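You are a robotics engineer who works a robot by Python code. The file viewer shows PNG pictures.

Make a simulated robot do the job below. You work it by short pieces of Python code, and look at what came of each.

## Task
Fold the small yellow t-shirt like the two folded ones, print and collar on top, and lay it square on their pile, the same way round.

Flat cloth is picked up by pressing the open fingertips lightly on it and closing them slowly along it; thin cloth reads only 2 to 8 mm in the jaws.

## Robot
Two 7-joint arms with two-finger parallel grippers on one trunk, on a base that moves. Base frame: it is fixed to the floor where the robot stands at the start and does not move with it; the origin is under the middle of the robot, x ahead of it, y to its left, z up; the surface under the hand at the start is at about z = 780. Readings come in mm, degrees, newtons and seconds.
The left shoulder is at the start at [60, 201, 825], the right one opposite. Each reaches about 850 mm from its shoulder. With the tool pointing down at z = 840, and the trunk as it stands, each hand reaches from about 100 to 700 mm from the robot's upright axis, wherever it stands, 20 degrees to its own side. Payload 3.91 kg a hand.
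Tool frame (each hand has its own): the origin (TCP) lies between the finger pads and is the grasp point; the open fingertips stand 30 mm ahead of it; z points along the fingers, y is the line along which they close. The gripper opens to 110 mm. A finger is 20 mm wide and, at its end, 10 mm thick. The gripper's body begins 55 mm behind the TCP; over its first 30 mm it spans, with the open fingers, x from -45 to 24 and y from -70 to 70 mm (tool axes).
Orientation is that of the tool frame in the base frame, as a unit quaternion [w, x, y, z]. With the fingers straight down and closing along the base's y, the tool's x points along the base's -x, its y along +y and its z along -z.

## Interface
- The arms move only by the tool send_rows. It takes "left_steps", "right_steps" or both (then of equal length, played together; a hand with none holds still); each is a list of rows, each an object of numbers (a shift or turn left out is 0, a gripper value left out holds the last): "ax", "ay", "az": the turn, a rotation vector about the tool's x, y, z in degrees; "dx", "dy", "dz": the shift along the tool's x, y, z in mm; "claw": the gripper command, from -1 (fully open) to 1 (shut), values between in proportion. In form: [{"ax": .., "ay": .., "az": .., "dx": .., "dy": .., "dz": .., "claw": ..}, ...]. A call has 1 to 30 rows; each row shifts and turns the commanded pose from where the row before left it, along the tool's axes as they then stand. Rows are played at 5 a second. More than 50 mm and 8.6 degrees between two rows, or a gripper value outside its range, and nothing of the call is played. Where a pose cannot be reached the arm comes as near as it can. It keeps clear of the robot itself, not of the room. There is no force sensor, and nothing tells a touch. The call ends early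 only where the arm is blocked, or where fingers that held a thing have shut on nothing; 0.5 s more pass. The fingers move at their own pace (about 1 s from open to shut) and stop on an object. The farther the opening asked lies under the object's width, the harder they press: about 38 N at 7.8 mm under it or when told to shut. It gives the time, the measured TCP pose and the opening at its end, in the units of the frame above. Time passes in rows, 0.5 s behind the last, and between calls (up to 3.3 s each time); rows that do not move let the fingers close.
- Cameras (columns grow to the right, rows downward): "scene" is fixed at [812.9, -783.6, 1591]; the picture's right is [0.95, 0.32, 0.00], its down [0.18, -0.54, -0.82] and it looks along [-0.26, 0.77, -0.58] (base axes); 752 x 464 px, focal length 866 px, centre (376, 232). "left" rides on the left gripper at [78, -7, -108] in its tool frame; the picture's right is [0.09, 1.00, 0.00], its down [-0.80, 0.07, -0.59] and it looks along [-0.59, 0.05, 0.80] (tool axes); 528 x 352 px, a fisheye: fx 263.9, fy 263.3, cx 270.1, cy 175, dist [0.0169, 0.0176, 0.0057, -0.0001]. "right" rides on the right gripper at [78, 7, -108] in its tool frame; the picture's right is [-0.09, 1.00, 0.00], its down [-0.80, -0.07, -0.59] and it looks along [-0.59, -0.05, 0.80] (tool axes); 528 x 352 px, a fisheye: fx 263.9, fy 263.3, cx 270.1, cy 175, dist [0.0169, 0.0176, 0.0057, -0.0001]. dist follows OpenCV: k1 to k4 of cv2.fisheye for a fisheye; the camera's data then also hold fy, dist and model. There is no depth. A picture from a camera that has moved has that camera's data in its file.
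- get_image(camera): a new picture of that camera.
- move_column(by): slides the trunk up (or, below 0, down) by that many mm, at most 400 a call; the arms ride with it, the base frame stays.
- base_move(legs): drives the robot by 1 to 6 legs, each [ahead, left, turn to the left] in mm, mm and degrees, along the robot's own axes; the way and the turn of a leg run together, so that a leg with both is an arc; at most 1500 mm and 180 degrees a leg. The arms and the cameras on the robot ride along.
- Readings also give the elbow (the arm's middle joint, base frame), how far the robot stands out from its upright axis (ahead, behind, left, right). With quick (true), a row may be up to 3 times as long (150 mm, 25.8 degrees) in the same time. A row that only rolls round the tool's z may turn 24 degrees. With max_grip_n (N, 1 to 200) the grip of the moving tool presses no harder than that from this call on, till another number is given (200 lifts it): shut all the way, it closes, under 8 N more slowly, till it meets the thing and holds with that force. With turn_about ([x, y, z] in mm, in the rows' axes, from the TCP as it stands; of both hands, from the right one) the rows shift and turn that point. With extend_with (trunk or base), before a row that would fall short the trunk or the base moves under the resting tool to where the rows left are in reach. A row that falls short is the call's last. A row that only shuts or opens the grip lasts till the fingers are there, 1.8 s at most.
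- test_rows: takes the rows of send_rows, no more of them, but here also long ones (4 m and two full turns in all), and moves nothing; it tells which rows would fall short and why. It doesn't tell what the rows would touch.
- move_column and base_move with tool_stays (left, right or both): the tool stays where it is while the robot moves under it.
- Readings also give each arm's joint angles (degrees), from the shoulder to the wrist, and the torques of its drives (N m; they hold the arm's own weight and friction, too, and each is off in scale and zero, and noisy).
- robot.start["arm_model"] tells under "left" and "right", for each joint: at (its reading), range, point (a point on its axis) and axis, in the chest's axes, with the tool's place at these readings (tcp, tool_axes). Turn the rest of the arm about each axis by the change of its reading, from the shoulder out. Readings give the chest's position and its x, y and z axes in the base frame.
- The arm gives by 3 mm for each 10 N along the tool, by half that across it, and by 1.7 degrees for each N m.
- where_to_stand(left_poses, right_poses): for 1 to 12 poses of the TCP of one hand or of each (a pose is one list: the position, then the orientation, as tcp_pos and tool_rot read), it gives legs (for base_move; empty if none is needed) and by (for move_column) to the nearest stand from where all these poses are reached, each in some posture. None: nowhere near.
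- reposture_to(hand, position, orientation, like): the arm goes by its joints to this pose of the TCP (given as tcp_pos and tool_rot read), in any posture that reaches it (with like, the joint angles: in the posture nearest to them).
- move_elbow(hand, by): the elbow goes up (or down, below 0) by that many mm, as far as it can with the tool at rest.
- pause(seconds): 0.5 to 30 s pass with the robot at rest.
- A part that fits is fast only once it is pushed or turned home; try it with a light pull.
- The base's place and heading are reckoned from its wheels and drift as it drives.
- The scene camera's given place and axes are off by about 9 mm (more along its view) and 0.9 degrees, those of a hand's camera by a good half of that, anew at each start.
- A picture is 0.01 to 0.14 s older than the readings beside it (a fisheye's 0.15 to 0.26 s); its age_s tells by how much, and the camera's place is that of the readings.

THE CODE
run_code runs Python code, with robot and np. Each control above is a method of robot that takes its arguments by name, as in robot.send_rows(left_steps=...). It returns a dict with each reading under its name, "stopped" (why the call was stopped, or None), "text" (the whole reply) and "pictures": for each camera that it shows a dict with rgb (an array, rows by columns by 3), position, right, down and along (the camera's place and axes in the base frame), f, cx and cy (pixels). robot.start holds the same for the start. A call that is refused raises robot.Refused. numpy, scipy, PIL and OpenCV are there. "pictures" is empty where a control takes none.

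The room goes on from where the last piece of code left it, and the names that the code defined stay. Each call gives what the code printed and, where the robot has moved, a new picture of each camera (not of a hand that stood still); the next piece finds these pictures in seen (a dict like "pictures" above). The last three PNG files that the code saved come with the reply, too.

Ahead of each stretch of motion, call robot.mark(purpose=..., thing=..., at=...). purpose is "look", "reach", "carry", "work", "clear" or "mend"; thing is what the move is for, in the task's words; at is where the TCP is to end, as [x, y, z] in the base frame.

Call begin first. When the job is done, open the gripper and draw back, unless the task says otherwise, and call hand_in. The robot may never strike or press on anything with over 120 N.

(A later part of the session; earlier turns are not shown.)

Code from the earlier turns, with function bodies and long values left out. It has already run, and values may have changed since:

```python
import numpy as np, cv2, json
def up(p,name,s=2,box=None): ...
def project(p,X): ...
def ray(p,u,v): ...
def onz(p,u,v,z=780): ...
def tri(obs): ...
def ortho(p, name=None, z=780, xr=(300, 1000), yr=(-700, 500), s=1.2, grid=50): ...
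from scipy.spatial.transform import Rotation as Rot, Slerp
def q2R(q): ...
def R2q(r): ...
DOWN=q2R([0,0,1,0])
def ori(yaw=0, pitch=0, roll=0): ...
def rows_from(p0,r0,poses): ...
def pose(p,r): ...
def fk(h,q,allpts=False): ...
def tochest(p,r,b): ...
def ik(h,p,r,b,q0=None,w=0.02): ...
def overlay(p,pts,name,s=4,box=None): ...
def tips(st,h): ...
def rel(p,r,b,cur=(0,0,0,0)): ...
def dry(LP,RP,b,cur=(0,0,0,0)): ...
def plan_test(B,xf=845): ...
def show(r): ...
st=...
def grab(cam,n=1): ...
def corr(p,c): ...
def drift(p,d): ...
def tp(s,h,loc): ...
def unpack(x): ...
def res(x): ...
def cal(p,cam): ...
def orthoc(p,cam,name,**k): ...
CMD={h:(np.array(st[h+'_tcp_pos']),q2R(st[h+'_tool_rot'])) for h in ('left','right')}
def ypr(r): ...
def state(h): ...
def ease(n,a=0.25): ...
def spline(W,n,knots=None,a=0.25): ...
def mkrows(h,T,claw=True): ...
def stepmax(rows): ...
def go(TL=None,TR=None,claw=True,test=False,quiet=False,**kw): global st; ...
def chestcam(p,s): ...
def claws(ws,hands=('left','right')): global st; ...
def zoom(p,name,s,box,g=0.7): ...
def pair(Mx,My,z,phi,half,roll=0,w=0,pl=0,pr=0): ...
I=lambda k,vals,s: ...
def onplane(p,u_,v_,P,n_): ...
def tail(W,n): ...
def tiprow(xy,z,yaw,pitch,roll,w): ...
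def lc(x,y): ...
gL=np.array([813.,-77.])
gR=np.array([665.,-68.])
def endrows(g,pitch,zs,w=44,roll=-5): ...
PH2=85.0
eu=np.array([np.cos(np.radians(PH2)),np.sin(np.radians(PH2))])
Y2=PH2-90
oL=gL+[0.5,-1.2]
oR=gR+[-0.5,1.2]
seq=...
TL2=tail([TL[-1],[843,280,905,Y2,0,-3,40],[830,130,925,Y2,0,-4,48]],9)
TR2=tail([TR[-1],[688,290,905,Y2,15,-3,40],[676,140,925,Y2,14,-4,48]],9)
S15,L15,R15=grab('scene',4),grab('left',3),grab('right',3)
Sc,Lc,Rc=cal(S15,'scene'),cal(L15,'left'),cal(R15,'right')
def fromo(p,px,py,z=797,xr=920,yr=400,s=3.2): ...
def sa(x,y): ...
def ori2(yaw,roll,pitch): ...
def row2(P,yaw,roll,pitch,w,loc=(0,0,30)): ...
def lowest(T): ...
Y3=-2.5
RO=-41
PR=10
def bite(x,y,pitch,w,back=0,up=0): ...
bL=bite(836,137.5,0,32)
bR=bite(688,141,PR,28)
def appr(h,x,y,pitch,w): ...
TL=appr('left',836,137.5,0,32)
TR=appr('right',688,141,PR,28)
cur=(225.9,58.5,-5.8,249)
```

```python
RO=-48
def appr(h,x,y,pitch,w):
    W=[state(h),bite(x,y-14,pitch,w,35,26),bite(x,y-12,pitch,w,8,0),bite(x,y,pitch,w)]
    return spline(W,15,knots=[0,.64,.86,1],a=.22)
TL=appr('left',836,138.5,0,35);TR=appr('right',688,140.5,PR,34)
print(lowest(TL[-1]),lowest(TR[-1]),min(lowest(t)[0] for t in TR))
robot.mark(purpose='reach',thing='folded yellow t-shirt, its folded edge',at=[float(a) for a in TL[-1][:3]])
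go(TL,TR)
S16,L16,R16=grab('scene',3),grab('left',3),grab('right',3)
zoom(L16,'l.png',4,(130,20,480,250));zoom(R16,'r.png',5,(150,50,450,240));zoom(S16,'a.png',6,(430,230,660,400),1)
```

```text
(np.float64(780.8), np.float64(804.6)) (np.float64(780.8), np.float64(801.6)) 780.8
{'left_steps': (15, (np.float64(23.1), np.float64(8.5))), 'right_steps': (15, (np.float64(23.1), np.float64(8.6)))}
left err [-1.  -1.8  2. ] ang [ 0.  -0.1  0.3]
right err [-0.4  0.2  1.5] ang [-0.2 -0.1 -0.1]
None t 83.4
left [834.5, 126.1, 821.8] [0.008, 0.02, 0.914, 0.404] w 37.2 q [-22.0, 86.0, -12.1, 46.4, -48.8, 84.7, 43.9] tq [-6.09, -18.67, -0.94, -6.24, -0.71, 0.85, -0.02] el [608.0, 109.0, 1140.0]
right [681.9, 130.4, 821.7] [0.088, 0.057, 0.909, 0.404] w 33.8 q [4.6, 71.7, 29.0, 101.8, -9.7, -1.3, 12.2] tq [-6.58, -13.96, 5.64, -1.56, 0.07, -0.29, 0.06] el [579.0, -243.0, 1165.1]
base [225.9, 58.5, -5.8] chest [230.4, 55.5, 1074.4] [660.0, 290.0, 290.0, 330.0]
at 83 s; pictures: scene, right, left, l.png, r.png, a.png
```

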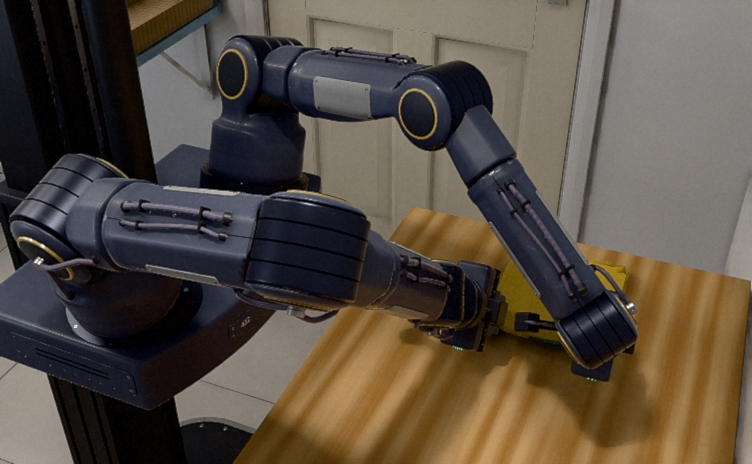

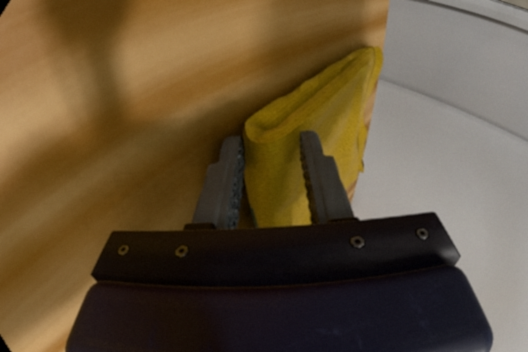

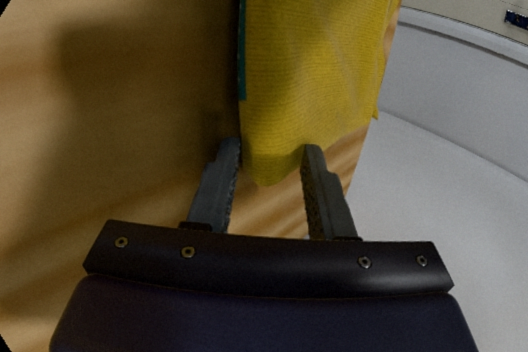

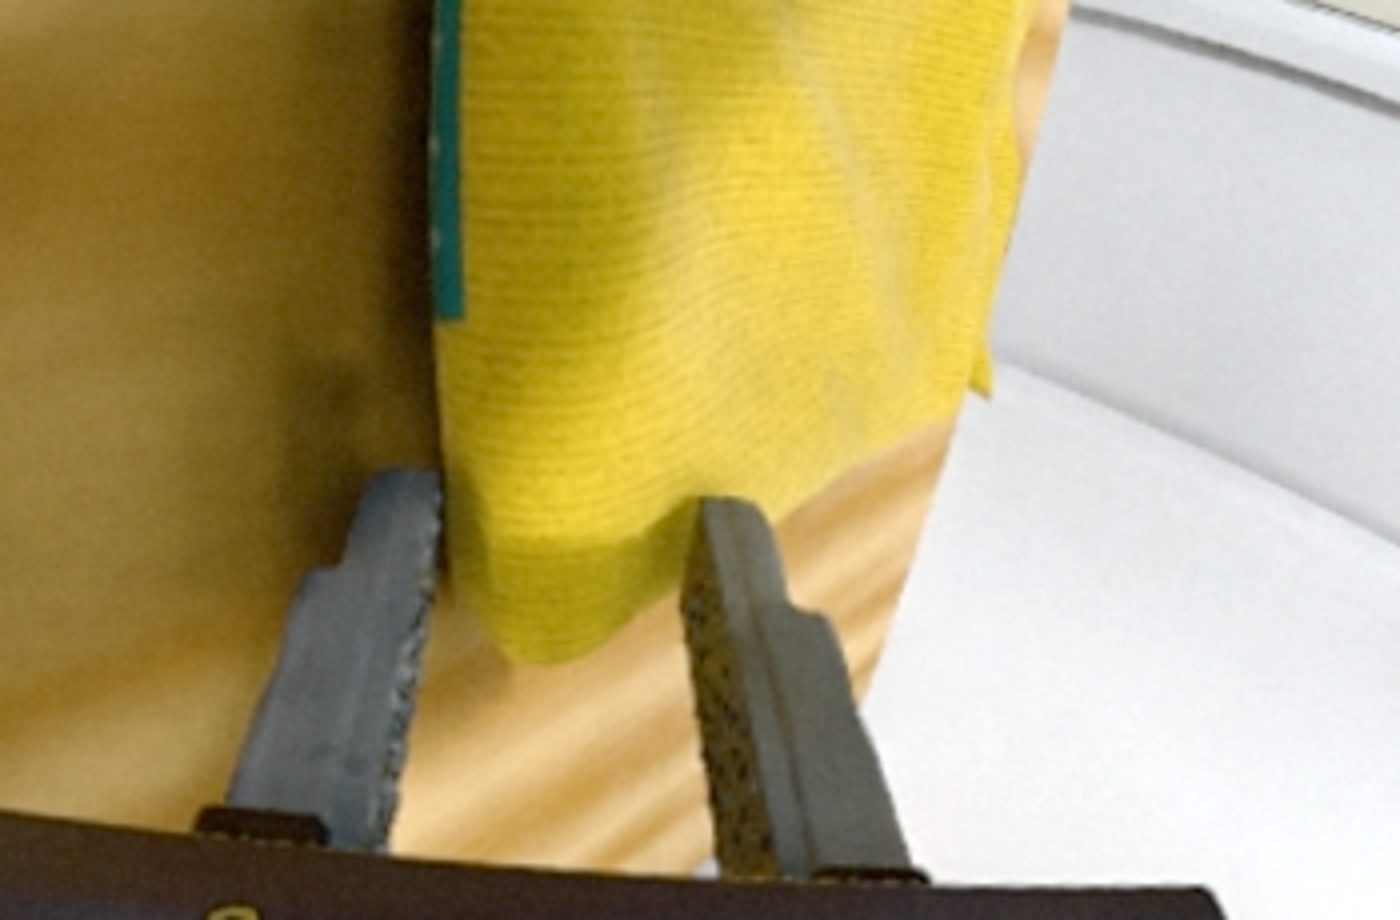

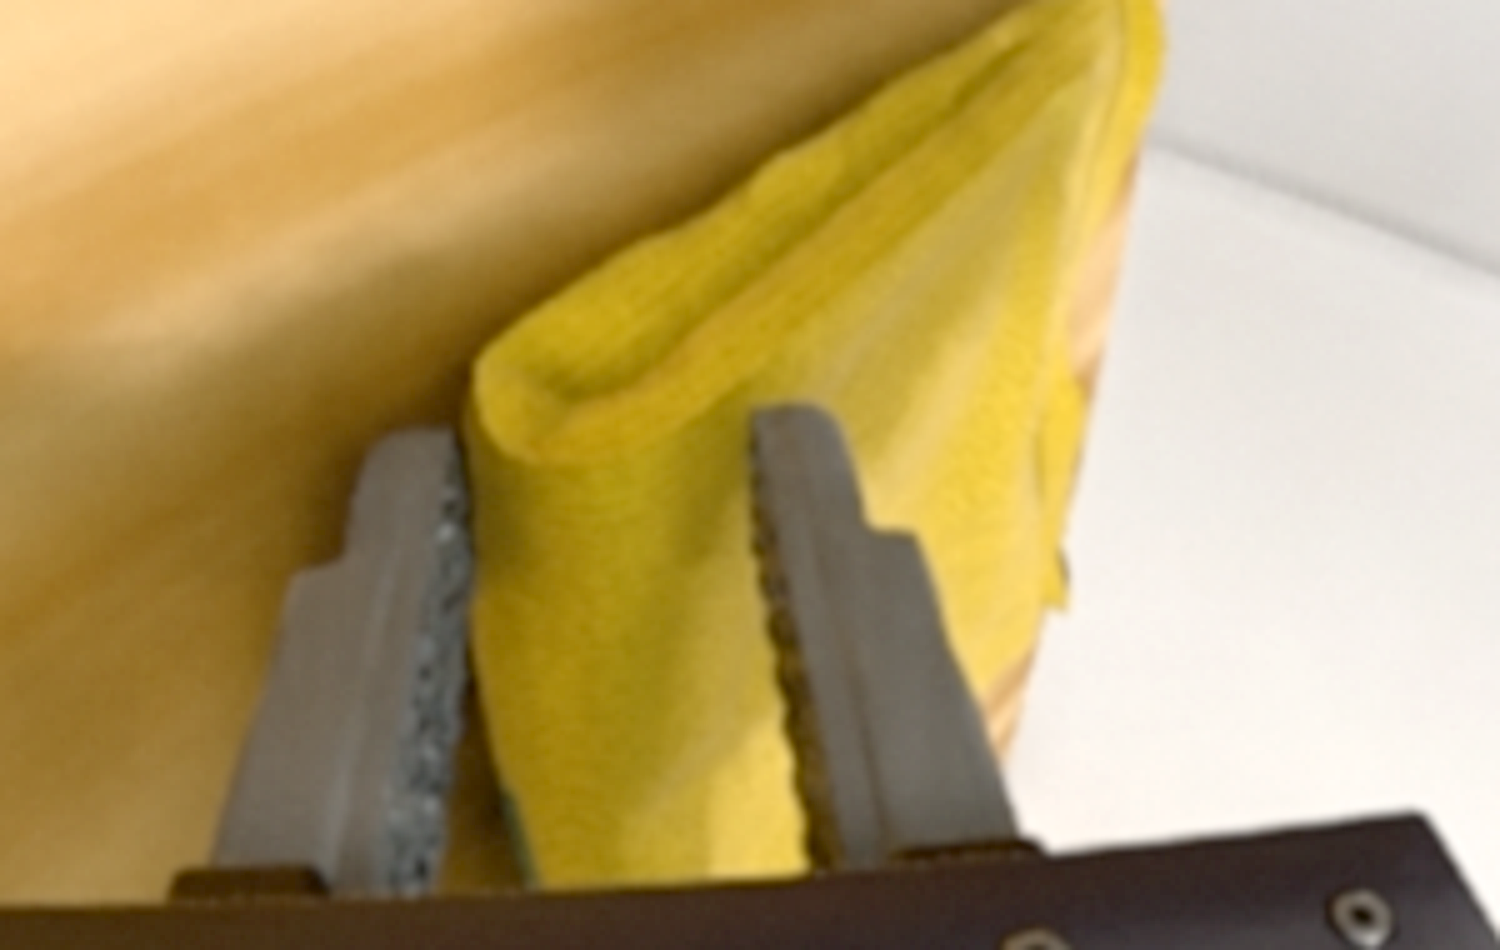

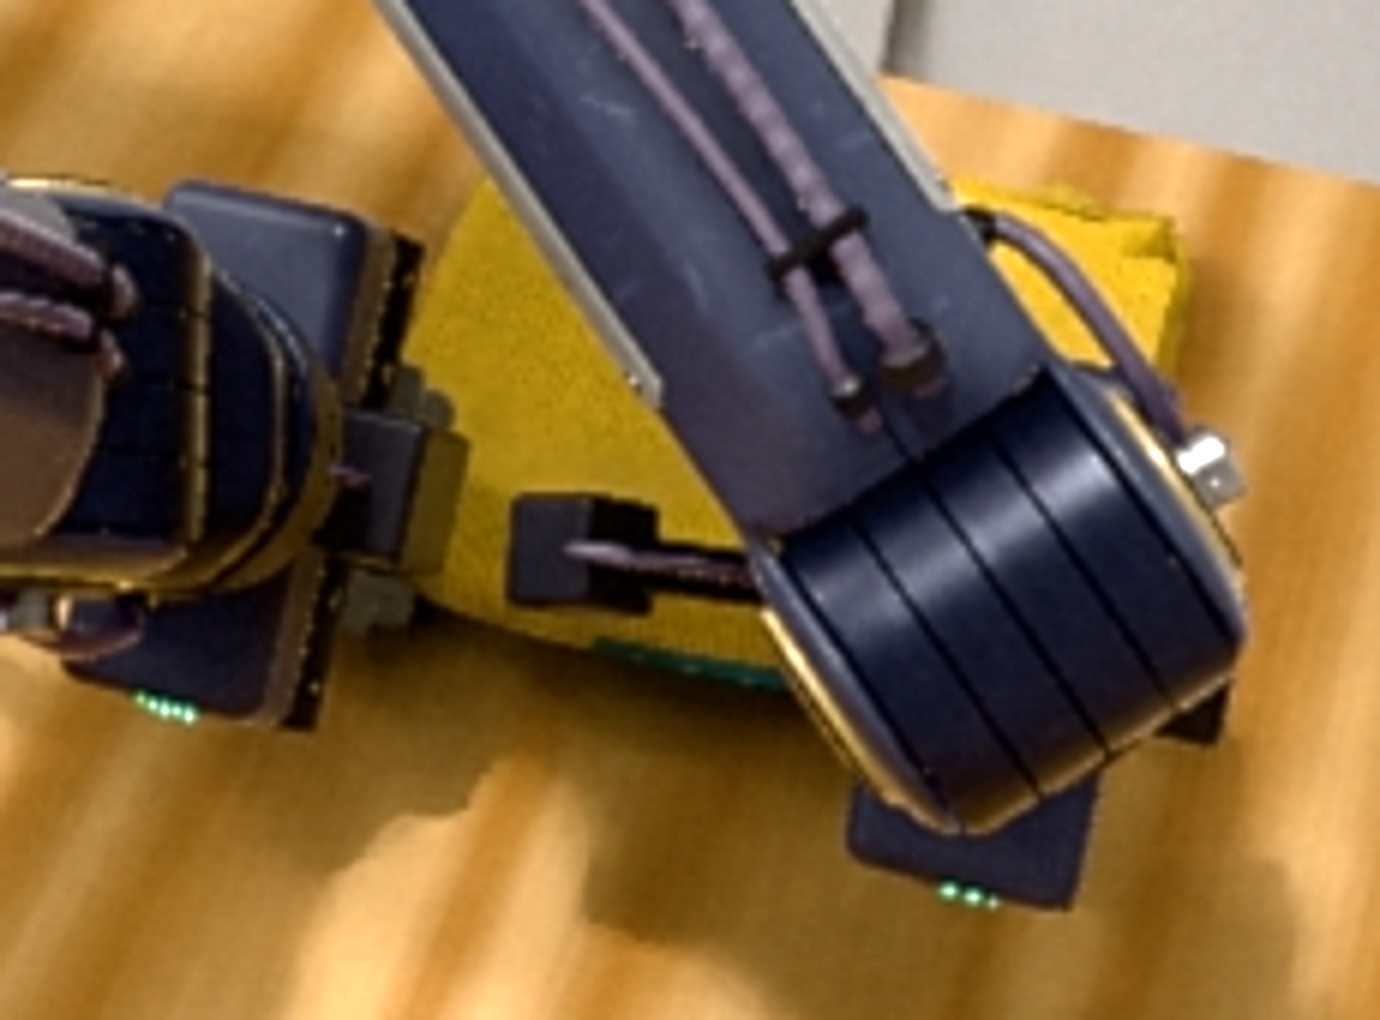

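```python
def adv(T,dy,da,w):
    T=T.copy();T[1]+=dy;T[:3]+=da*ori(*T[3:6]).apply([0,0,1]);T[6]=w;return T
bL,bR=TL[-1],TR[-1]
TL=np.array([adv(bL,*a) for a in [(2,0,35),(3,0,31),(3,1,27),(3,2.5,23),(3,4,19),(3,5,15),(3,5,0),(3,5,0)]])
TR=np.array([adv(bR,*a) for a in [(3,0,34),(6,0,30),(6,1,26),(6,2.5,22),(6,4,18),(6,5,14.5),(6,5,0),(6,5,0)]])
go(TL,TR)
S17,L17,R17=grab('scene',3),grab('left',3),grab('right',3)
zoom(L17,'l.png',4,(130,0,480,230));zoom(R17,'r.png',5,(150,40,450,230))
```

```text
{'left_steps': (8, (np.float64(2.0), np.float64(0.0))), 'right_steps': (8, (np.float64(3.0), np.float64(0.0)))}
left err [-0.8 -0.2  1.3] ang [ 0.1 -0.2 -0. ]
right err [-0.3  0.2  1.4] ang [-0.3 -0.   0.3]
None t 90.0
left [834.9, 134.4, 817.7] [0.007, 0.02, 0.913, 0.407] w 8.3 q [-21.5, 86.0, -12.5, 47.2, -49.0, 84.0, 44.1] tq [-7.76, -19.24, -0.29, -7.06, -0.53, 0.85, -0.09] el [609.0, 111.0, 1139.0]
right [683.1, 140.0, 818.3] [0.089, 0.058, 0.91, 0.401] w 7.5 q [2.6, 72.5, 28.1, 100.7, -9.0, -1.9, 12.7] tq [-6.42, -14.14, 5.76, -1.21, 0.01, -0.15, 0.02] el [582.0, -231.0, 1165.0]
base [225.9, 58.5, -5.8] chest [230.6, 55.8, 1074.4] [660.0, 290.0, 290.0, 320.0]
at 90 s; pictures: scene, right, left, l.png, r.png
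```

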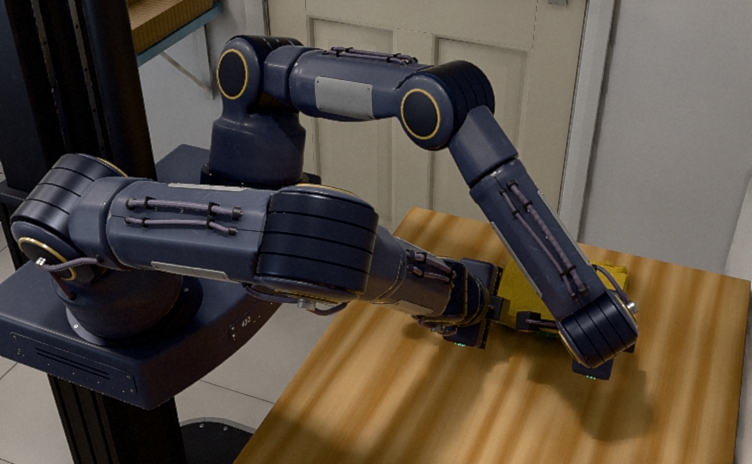

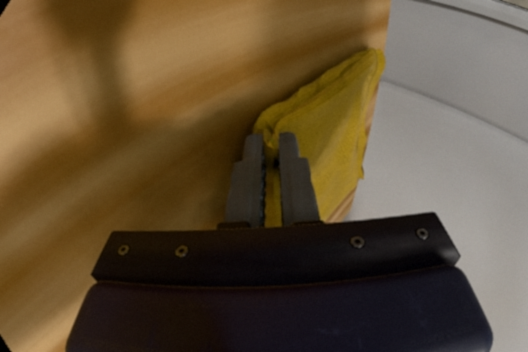

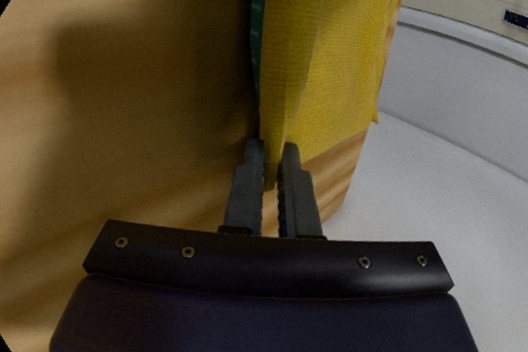

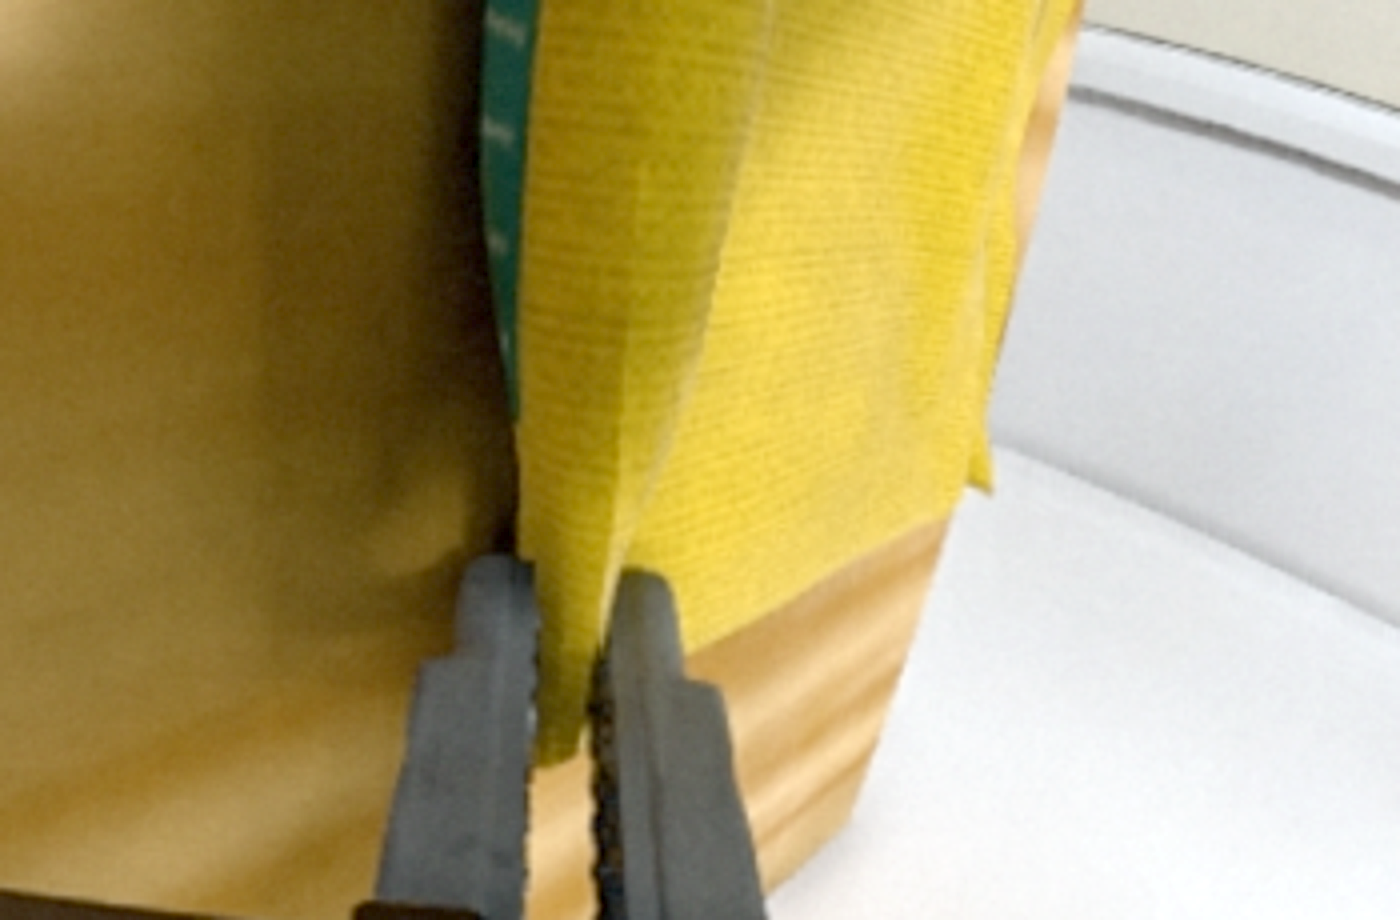

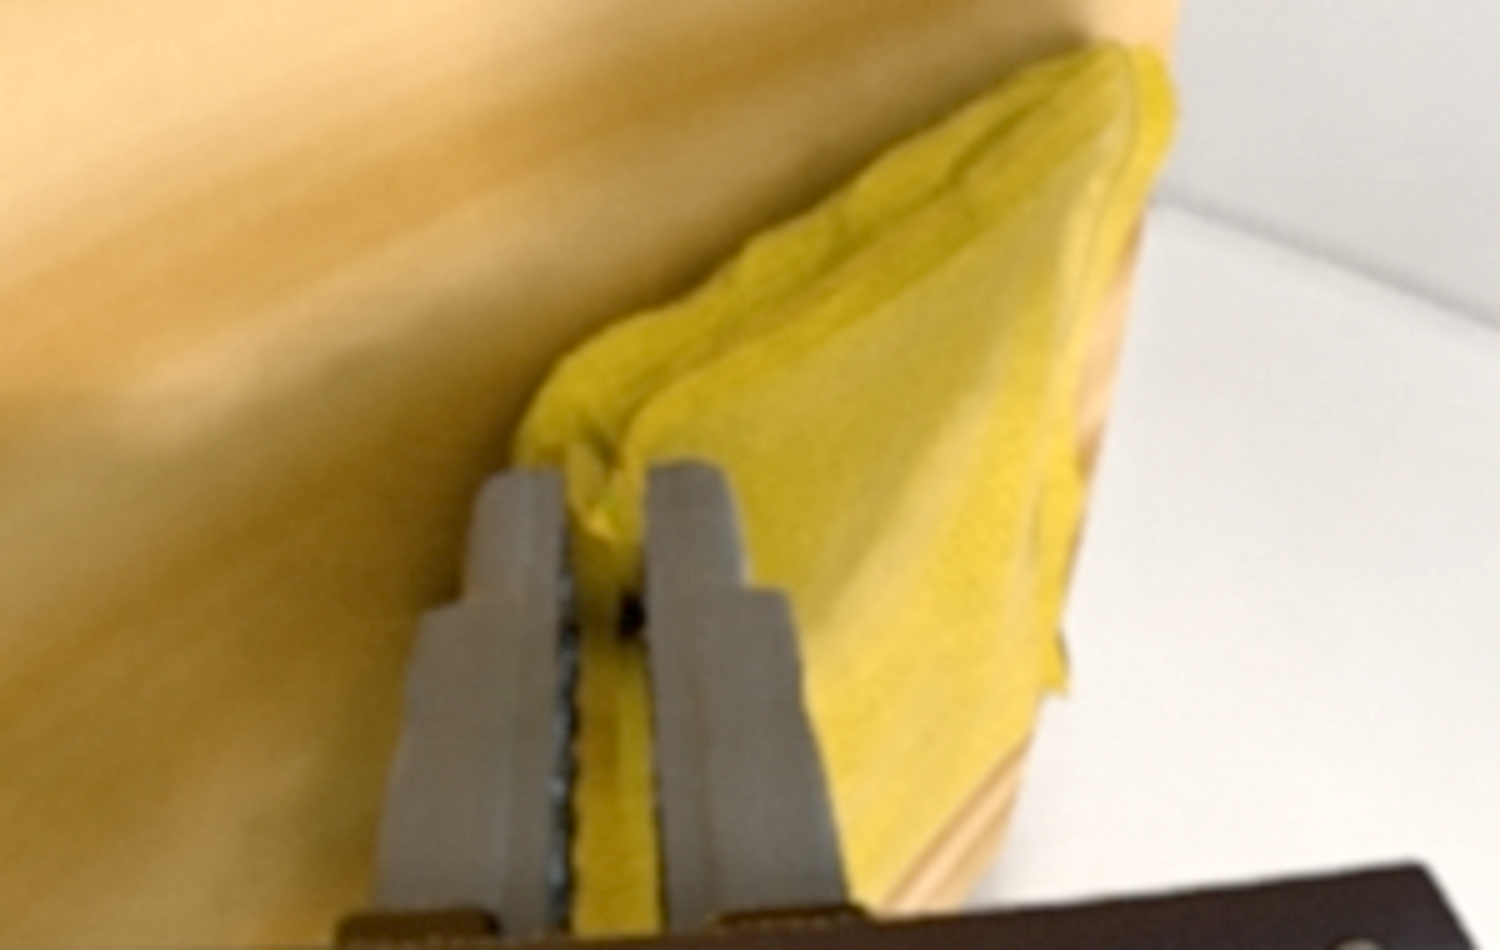

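```python
def tipof(h): return CMD[h][0]+CMD[h][1].apply([0,0,30])
tl,tr=tipof('left'),tipof('right');M0=(tl+tr)/2;Ry=Rot.from_euler('z',Y3,degrees=True)
offL=Ry.inv().apply(tl-M0);offR=Ry.inv().apply(tr-M0);print(M0,offL,offR)
offL[0]+=0.7;offR[0]-=0.7
def pk(M,yaw,roll,w=0,pr=None):
    Rz=Rot.from_euler('z',yaw,degrees=True);Rr=Rz*Rot.from_euler('x',-(roll-RO),degrees=True)
    return row2(np.array(M)+Rr.apply(offL),yaw,roll,0,w),row2(np.array(M)+Rr.apply(offR),yaw,roll,PR if pr is None else pr,w)
def pkT(A):
    o=[pk(a[:3],a[3],a[4],a[5] if len(a)>5 else 0) for a in A];return np.array([x[0] for x in o]),np.array([x[1] for x in o])
A=spline([[*M0,Y3,RO],[M0[0],M0[1]+4,860,Y3,-27],[M0[0],M0[1]-6,950,0,-9],[763,115,1035,7,-1],[764,52,1075,15.2,0]],18,a=.25)
TL,TR=pkT(A)
robot.mark(purpose='carry',thing='folded yellow t-shirt to the pile',at=[790,-215,850])
go(TL,TR,claw=False)
S18,L18,R18=grab('scene',3),grab('left',3),grab('right',3)
up(S18,'s.png',3,(380,60,752,464));zoom(R18,'r.png',4,(130,0,430,230));zoom(L18,'l.png',4,(130,0,430,230))
```

```text
[763.09803061 159.19657033 796.7490092 ] [73.60449642  0.92572186 -0.38962779] [-73.60449642  -0.92572186   0.38962779]
{'left_steps': (18, (np.float64(25.5), np.float64(6.7))), 'right_steps': (18, (np.float64(25.7), np.float64(6.7)))}
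left err [-0.9 -0.2  0.7] ang [-0.3 -0.   0.2]
right err [-0.7  0.6  2.1] ang [-0.1 -0.2  0. ]
None t 94.6
left [834.7, 71.6, 1104.8] [0.0, -0.13, 0.992, -0.002] w 7.8 q [-18.0, 51.4, 5.8, 44.4, -23.0, 91.8, 43.4] tq [-7.56, -17.02, 1.95, -8.38, 0.09, -0.14, -0.05] el [557.0, 221.0, 1300.0]
right [686.7, 31.4, 1107.6] [0.085, -0.131, 0.988, 0.011] w 7.3 q [-47.1, 32.4, -14.3, 84.3, -12.2, 66.2, 17.4] tq [-5.01, -10.61, 1.11, -6.19, -0.08, -0.08, 0.02] el [392.0, -136.0, 1388.0]
base [225.9, 58.5, -5.8] chest [230.2, 56.3, 1074.1] [650.0, 290.0, 290.0, 300.0]
at 95 s; pictures: scene, right, left, s.png, r.png, l.png
```

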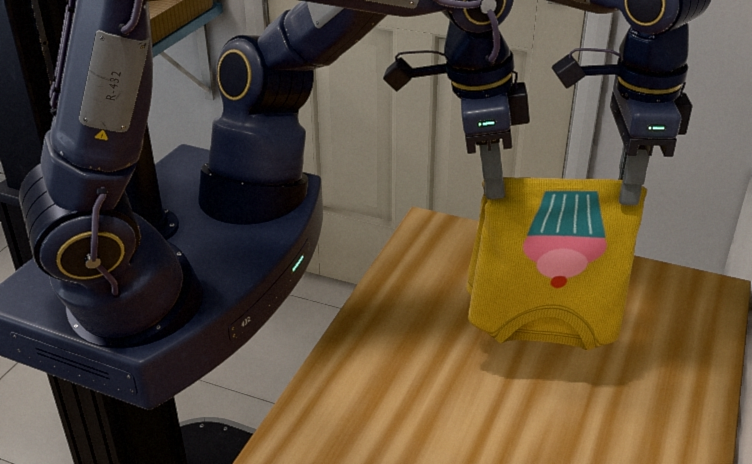

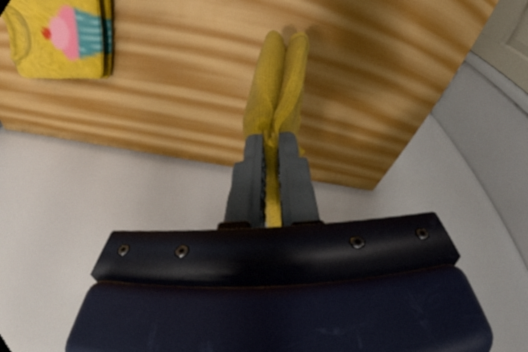

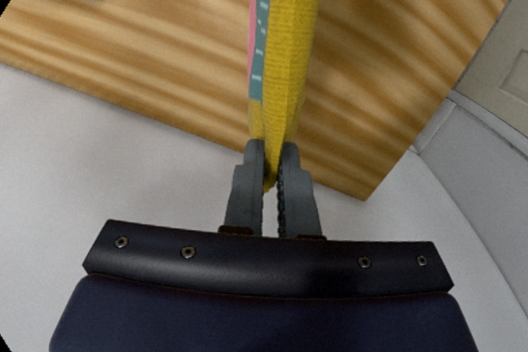

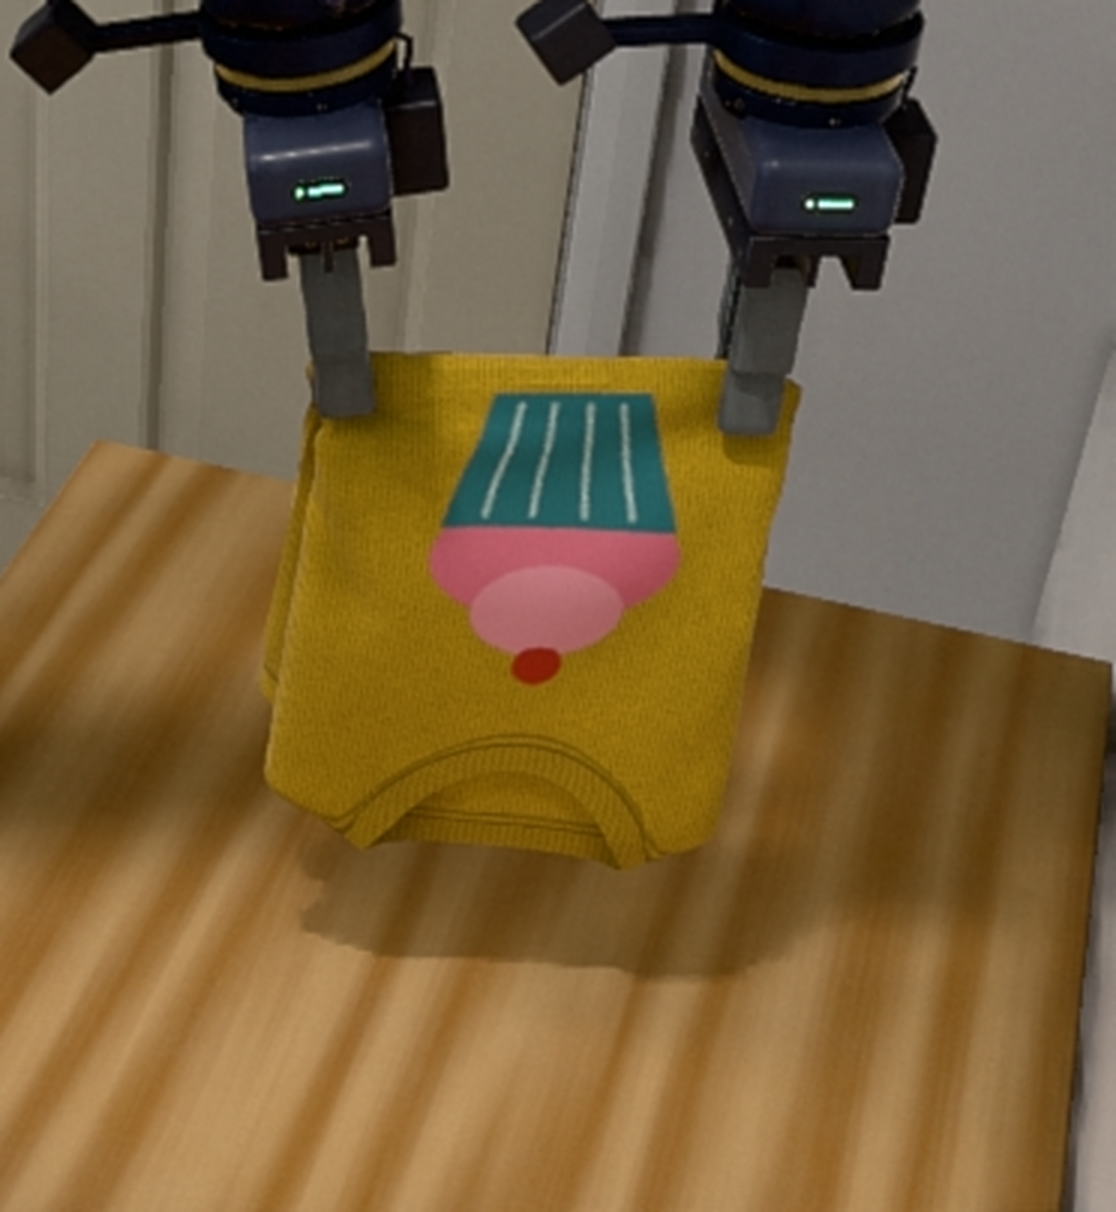

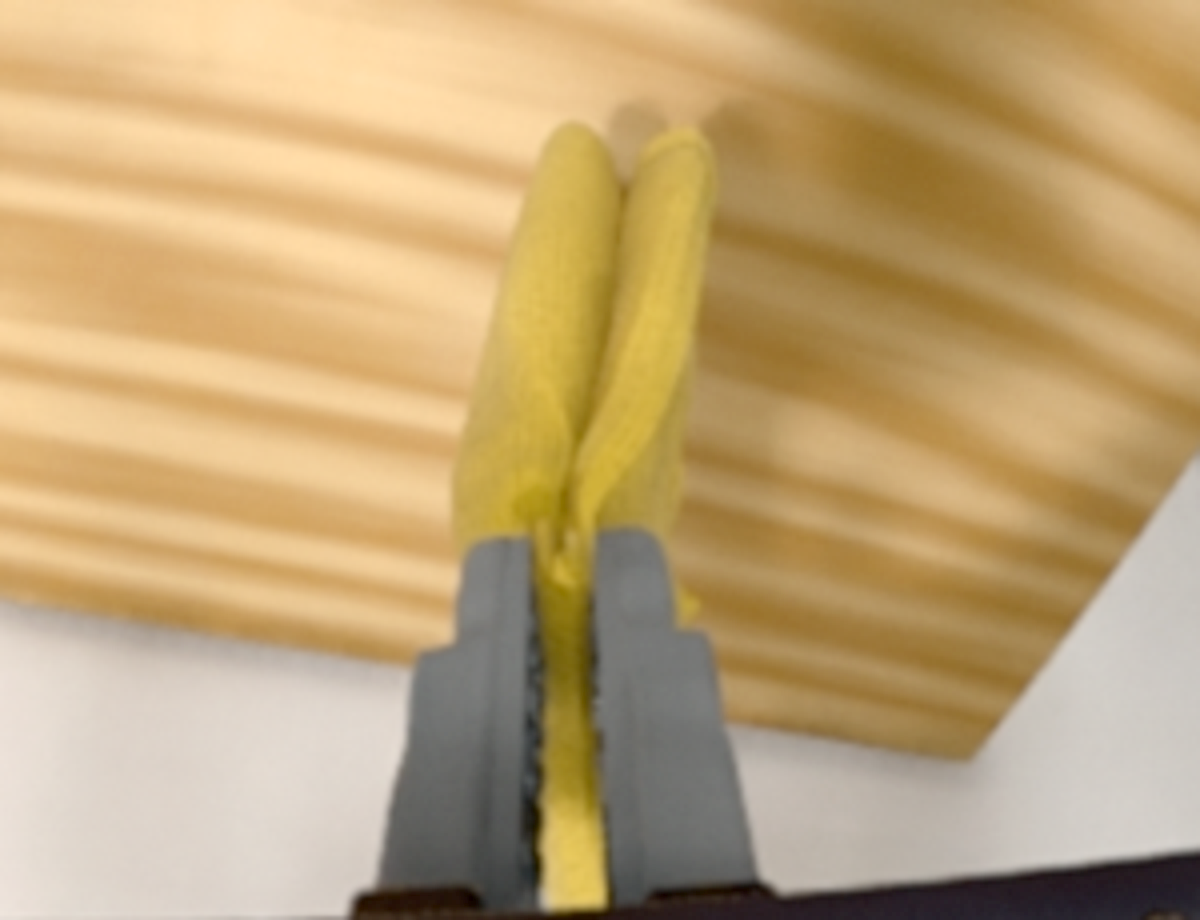

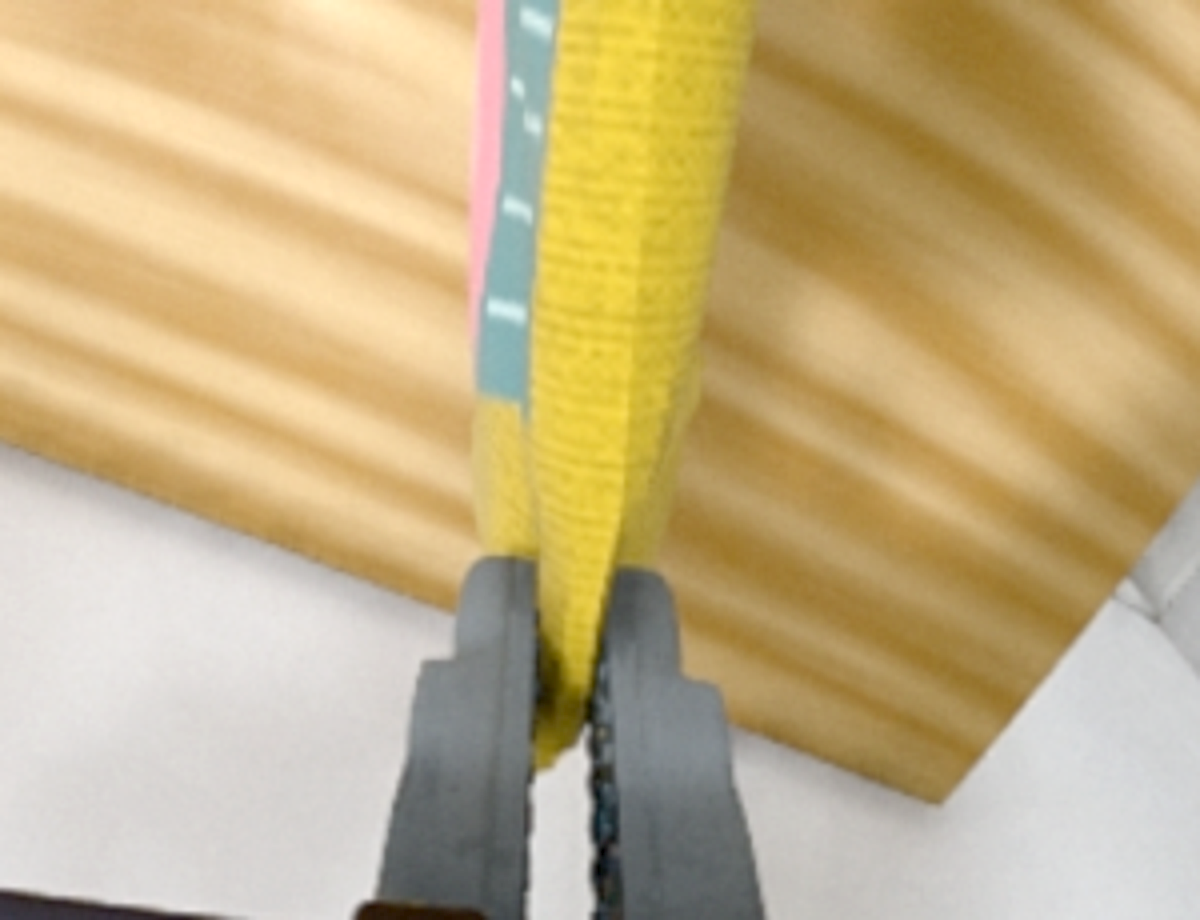

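```python
st18=st
Sc=cal(S18,'scene');Rz=Rot.from_euler('z',15.2,degrees=True);Mh=(tp(st,'left',[0,0,30])+tp(st,'right',[0,0,30]))/2;nn=Rz.apply([0,1,0]);print(Mh)
for nm,(x,y),off in [('top near',(310,360),0),('top far',(800,383),0),('top mid',(570,356),0),('tealL',(497,394),-8),('tealR',(652,394),-8),('rimL',(442,527),-14),('rimR',(676,533),-14),('cherry',(536,665),-14),('colN',(362,849),-10),('colF',(622,869),-10),('shN',(267,775),-8),('shF',(712,843),-8),('hemN',(262,688),12),('fingR',(345,416),-12),('fingL',(747,434),-12)]:
    X=onplane(Sc,380+x/3,60+y/3,Mh+nn*off,nn);print(nm,np.round(Rz.inv().apply(X-Mh),1))
orthoc(R18,'right','a.png',z=815,xr=(590,830),yr=(-480,-190),s=3.5,grid=20)
Rc=cal(R18,'right')
print('hem near, right cam',[np.round(Rz.inv().apply(onz(Rc,130+x/4,y/4,z)-Mh)) for x,y,z in [(680,130,905),(572,123,865)]])
```

```text
[ 763.18235152   52.10019812 1076.42035651]
top near [-88.5   0.   17.3]
top far [92.5  0.  12.6]
top mid [ 6.9 -0.  21.8]
tealL [-19.4  -8.    9.5]
tealR [37.1 -8.  11.2]
rimL [-34.7 -14.  -47. ]
rimR [ 53.5 -14.  -46.8]
cherry [   8.5  -14.  -112. ]
colN [ -51.3  -10.  -215.4]
colF [  57.6  -10.  -221.9]
shN [ -93.2   -8.  -178.2]
shF [  93.    -8.  -207.6]
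hemN [ -96.2   12.  -148.4]
fingR [-75.  -12.    0.7]
fingL [ 73.3 -12.   -2.7]
hem near, right cam [array([ -94.,   37., -171.]), array([ -87.,    8., -211.])]
at 95 s; pictures: a.png
```

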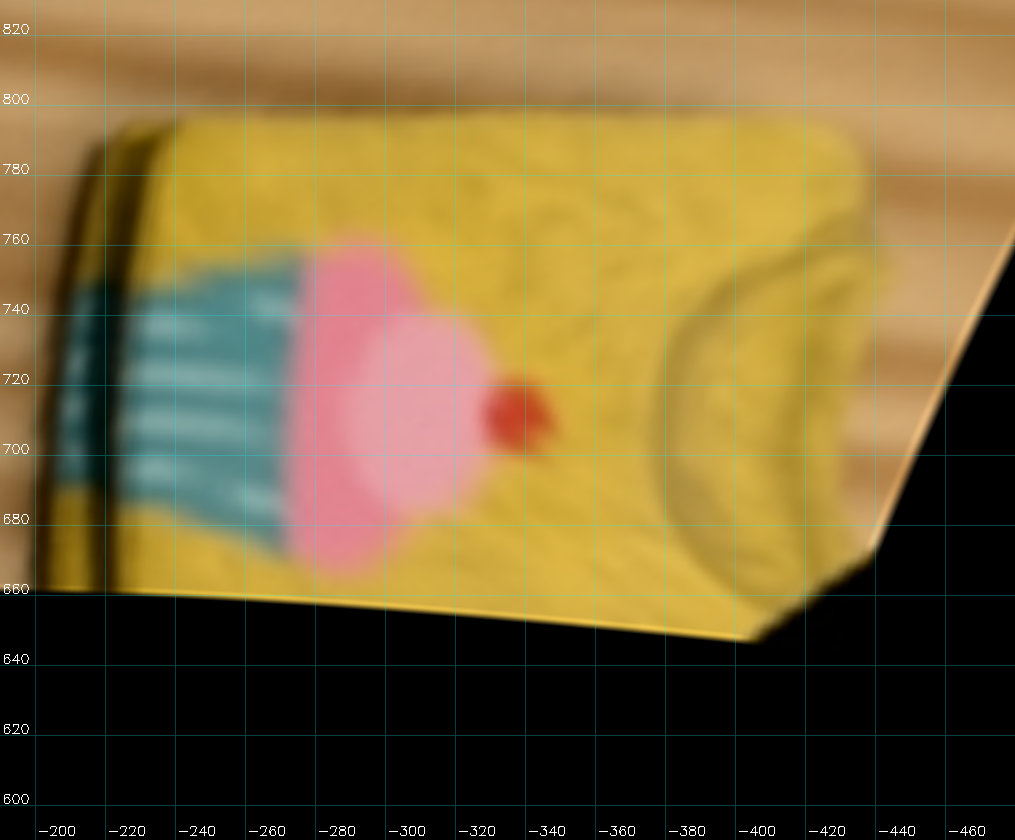

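```python
robot.mark(purpose='carry',thing='folded yellow t-shirt to the pile',at=[785,-404,1105])
st=robot.base_move(legs=[[51,-281,-18.2]]);show(st)
st19=st
S19,L19,R19=grab('scene',3),grab('left',4),grab('right',4)
up(R19,'r.png',3);up(L19,'l.png',3)
orthoc(R19,'right','a.png',z=815,xr=(590,830),yr=(-480,-190),s=3.5,grid=20)
```

```text
None t 97.1
left [787.8, -402.7, 1104.8] [0.0, 0.031, 1.0, -0.002] w 7.8 q [-18.0, 51.4, 5.8, 44.4, -23.0, 91.8, 43.4] tq [-7.16, -16.72, 2.1, -8.73, 0.11, -0.07, -0.1] el [572.0, -173.0, 1300.0]
right [634.4, -393.9, 1107.7] [0.087, 0.028, 0.996, -0.004] w 7.3 q [-47.3, 32.3, -14.4, 84.5, -12.4, 66.0, 17.5] tq [-4.63, -10.17, 1.12, -6.57, -0.01, 0.0, 0.03] el [302.0, -459.0, 1388.0]
base [205.0, -225.0, -23.9] chest [209.5, -225.9, 1074.1] [650.0, 290.0, 290.0, 300.0]
at 99 s; pictures: scene, right, left, r.png, l.png, a.png
```

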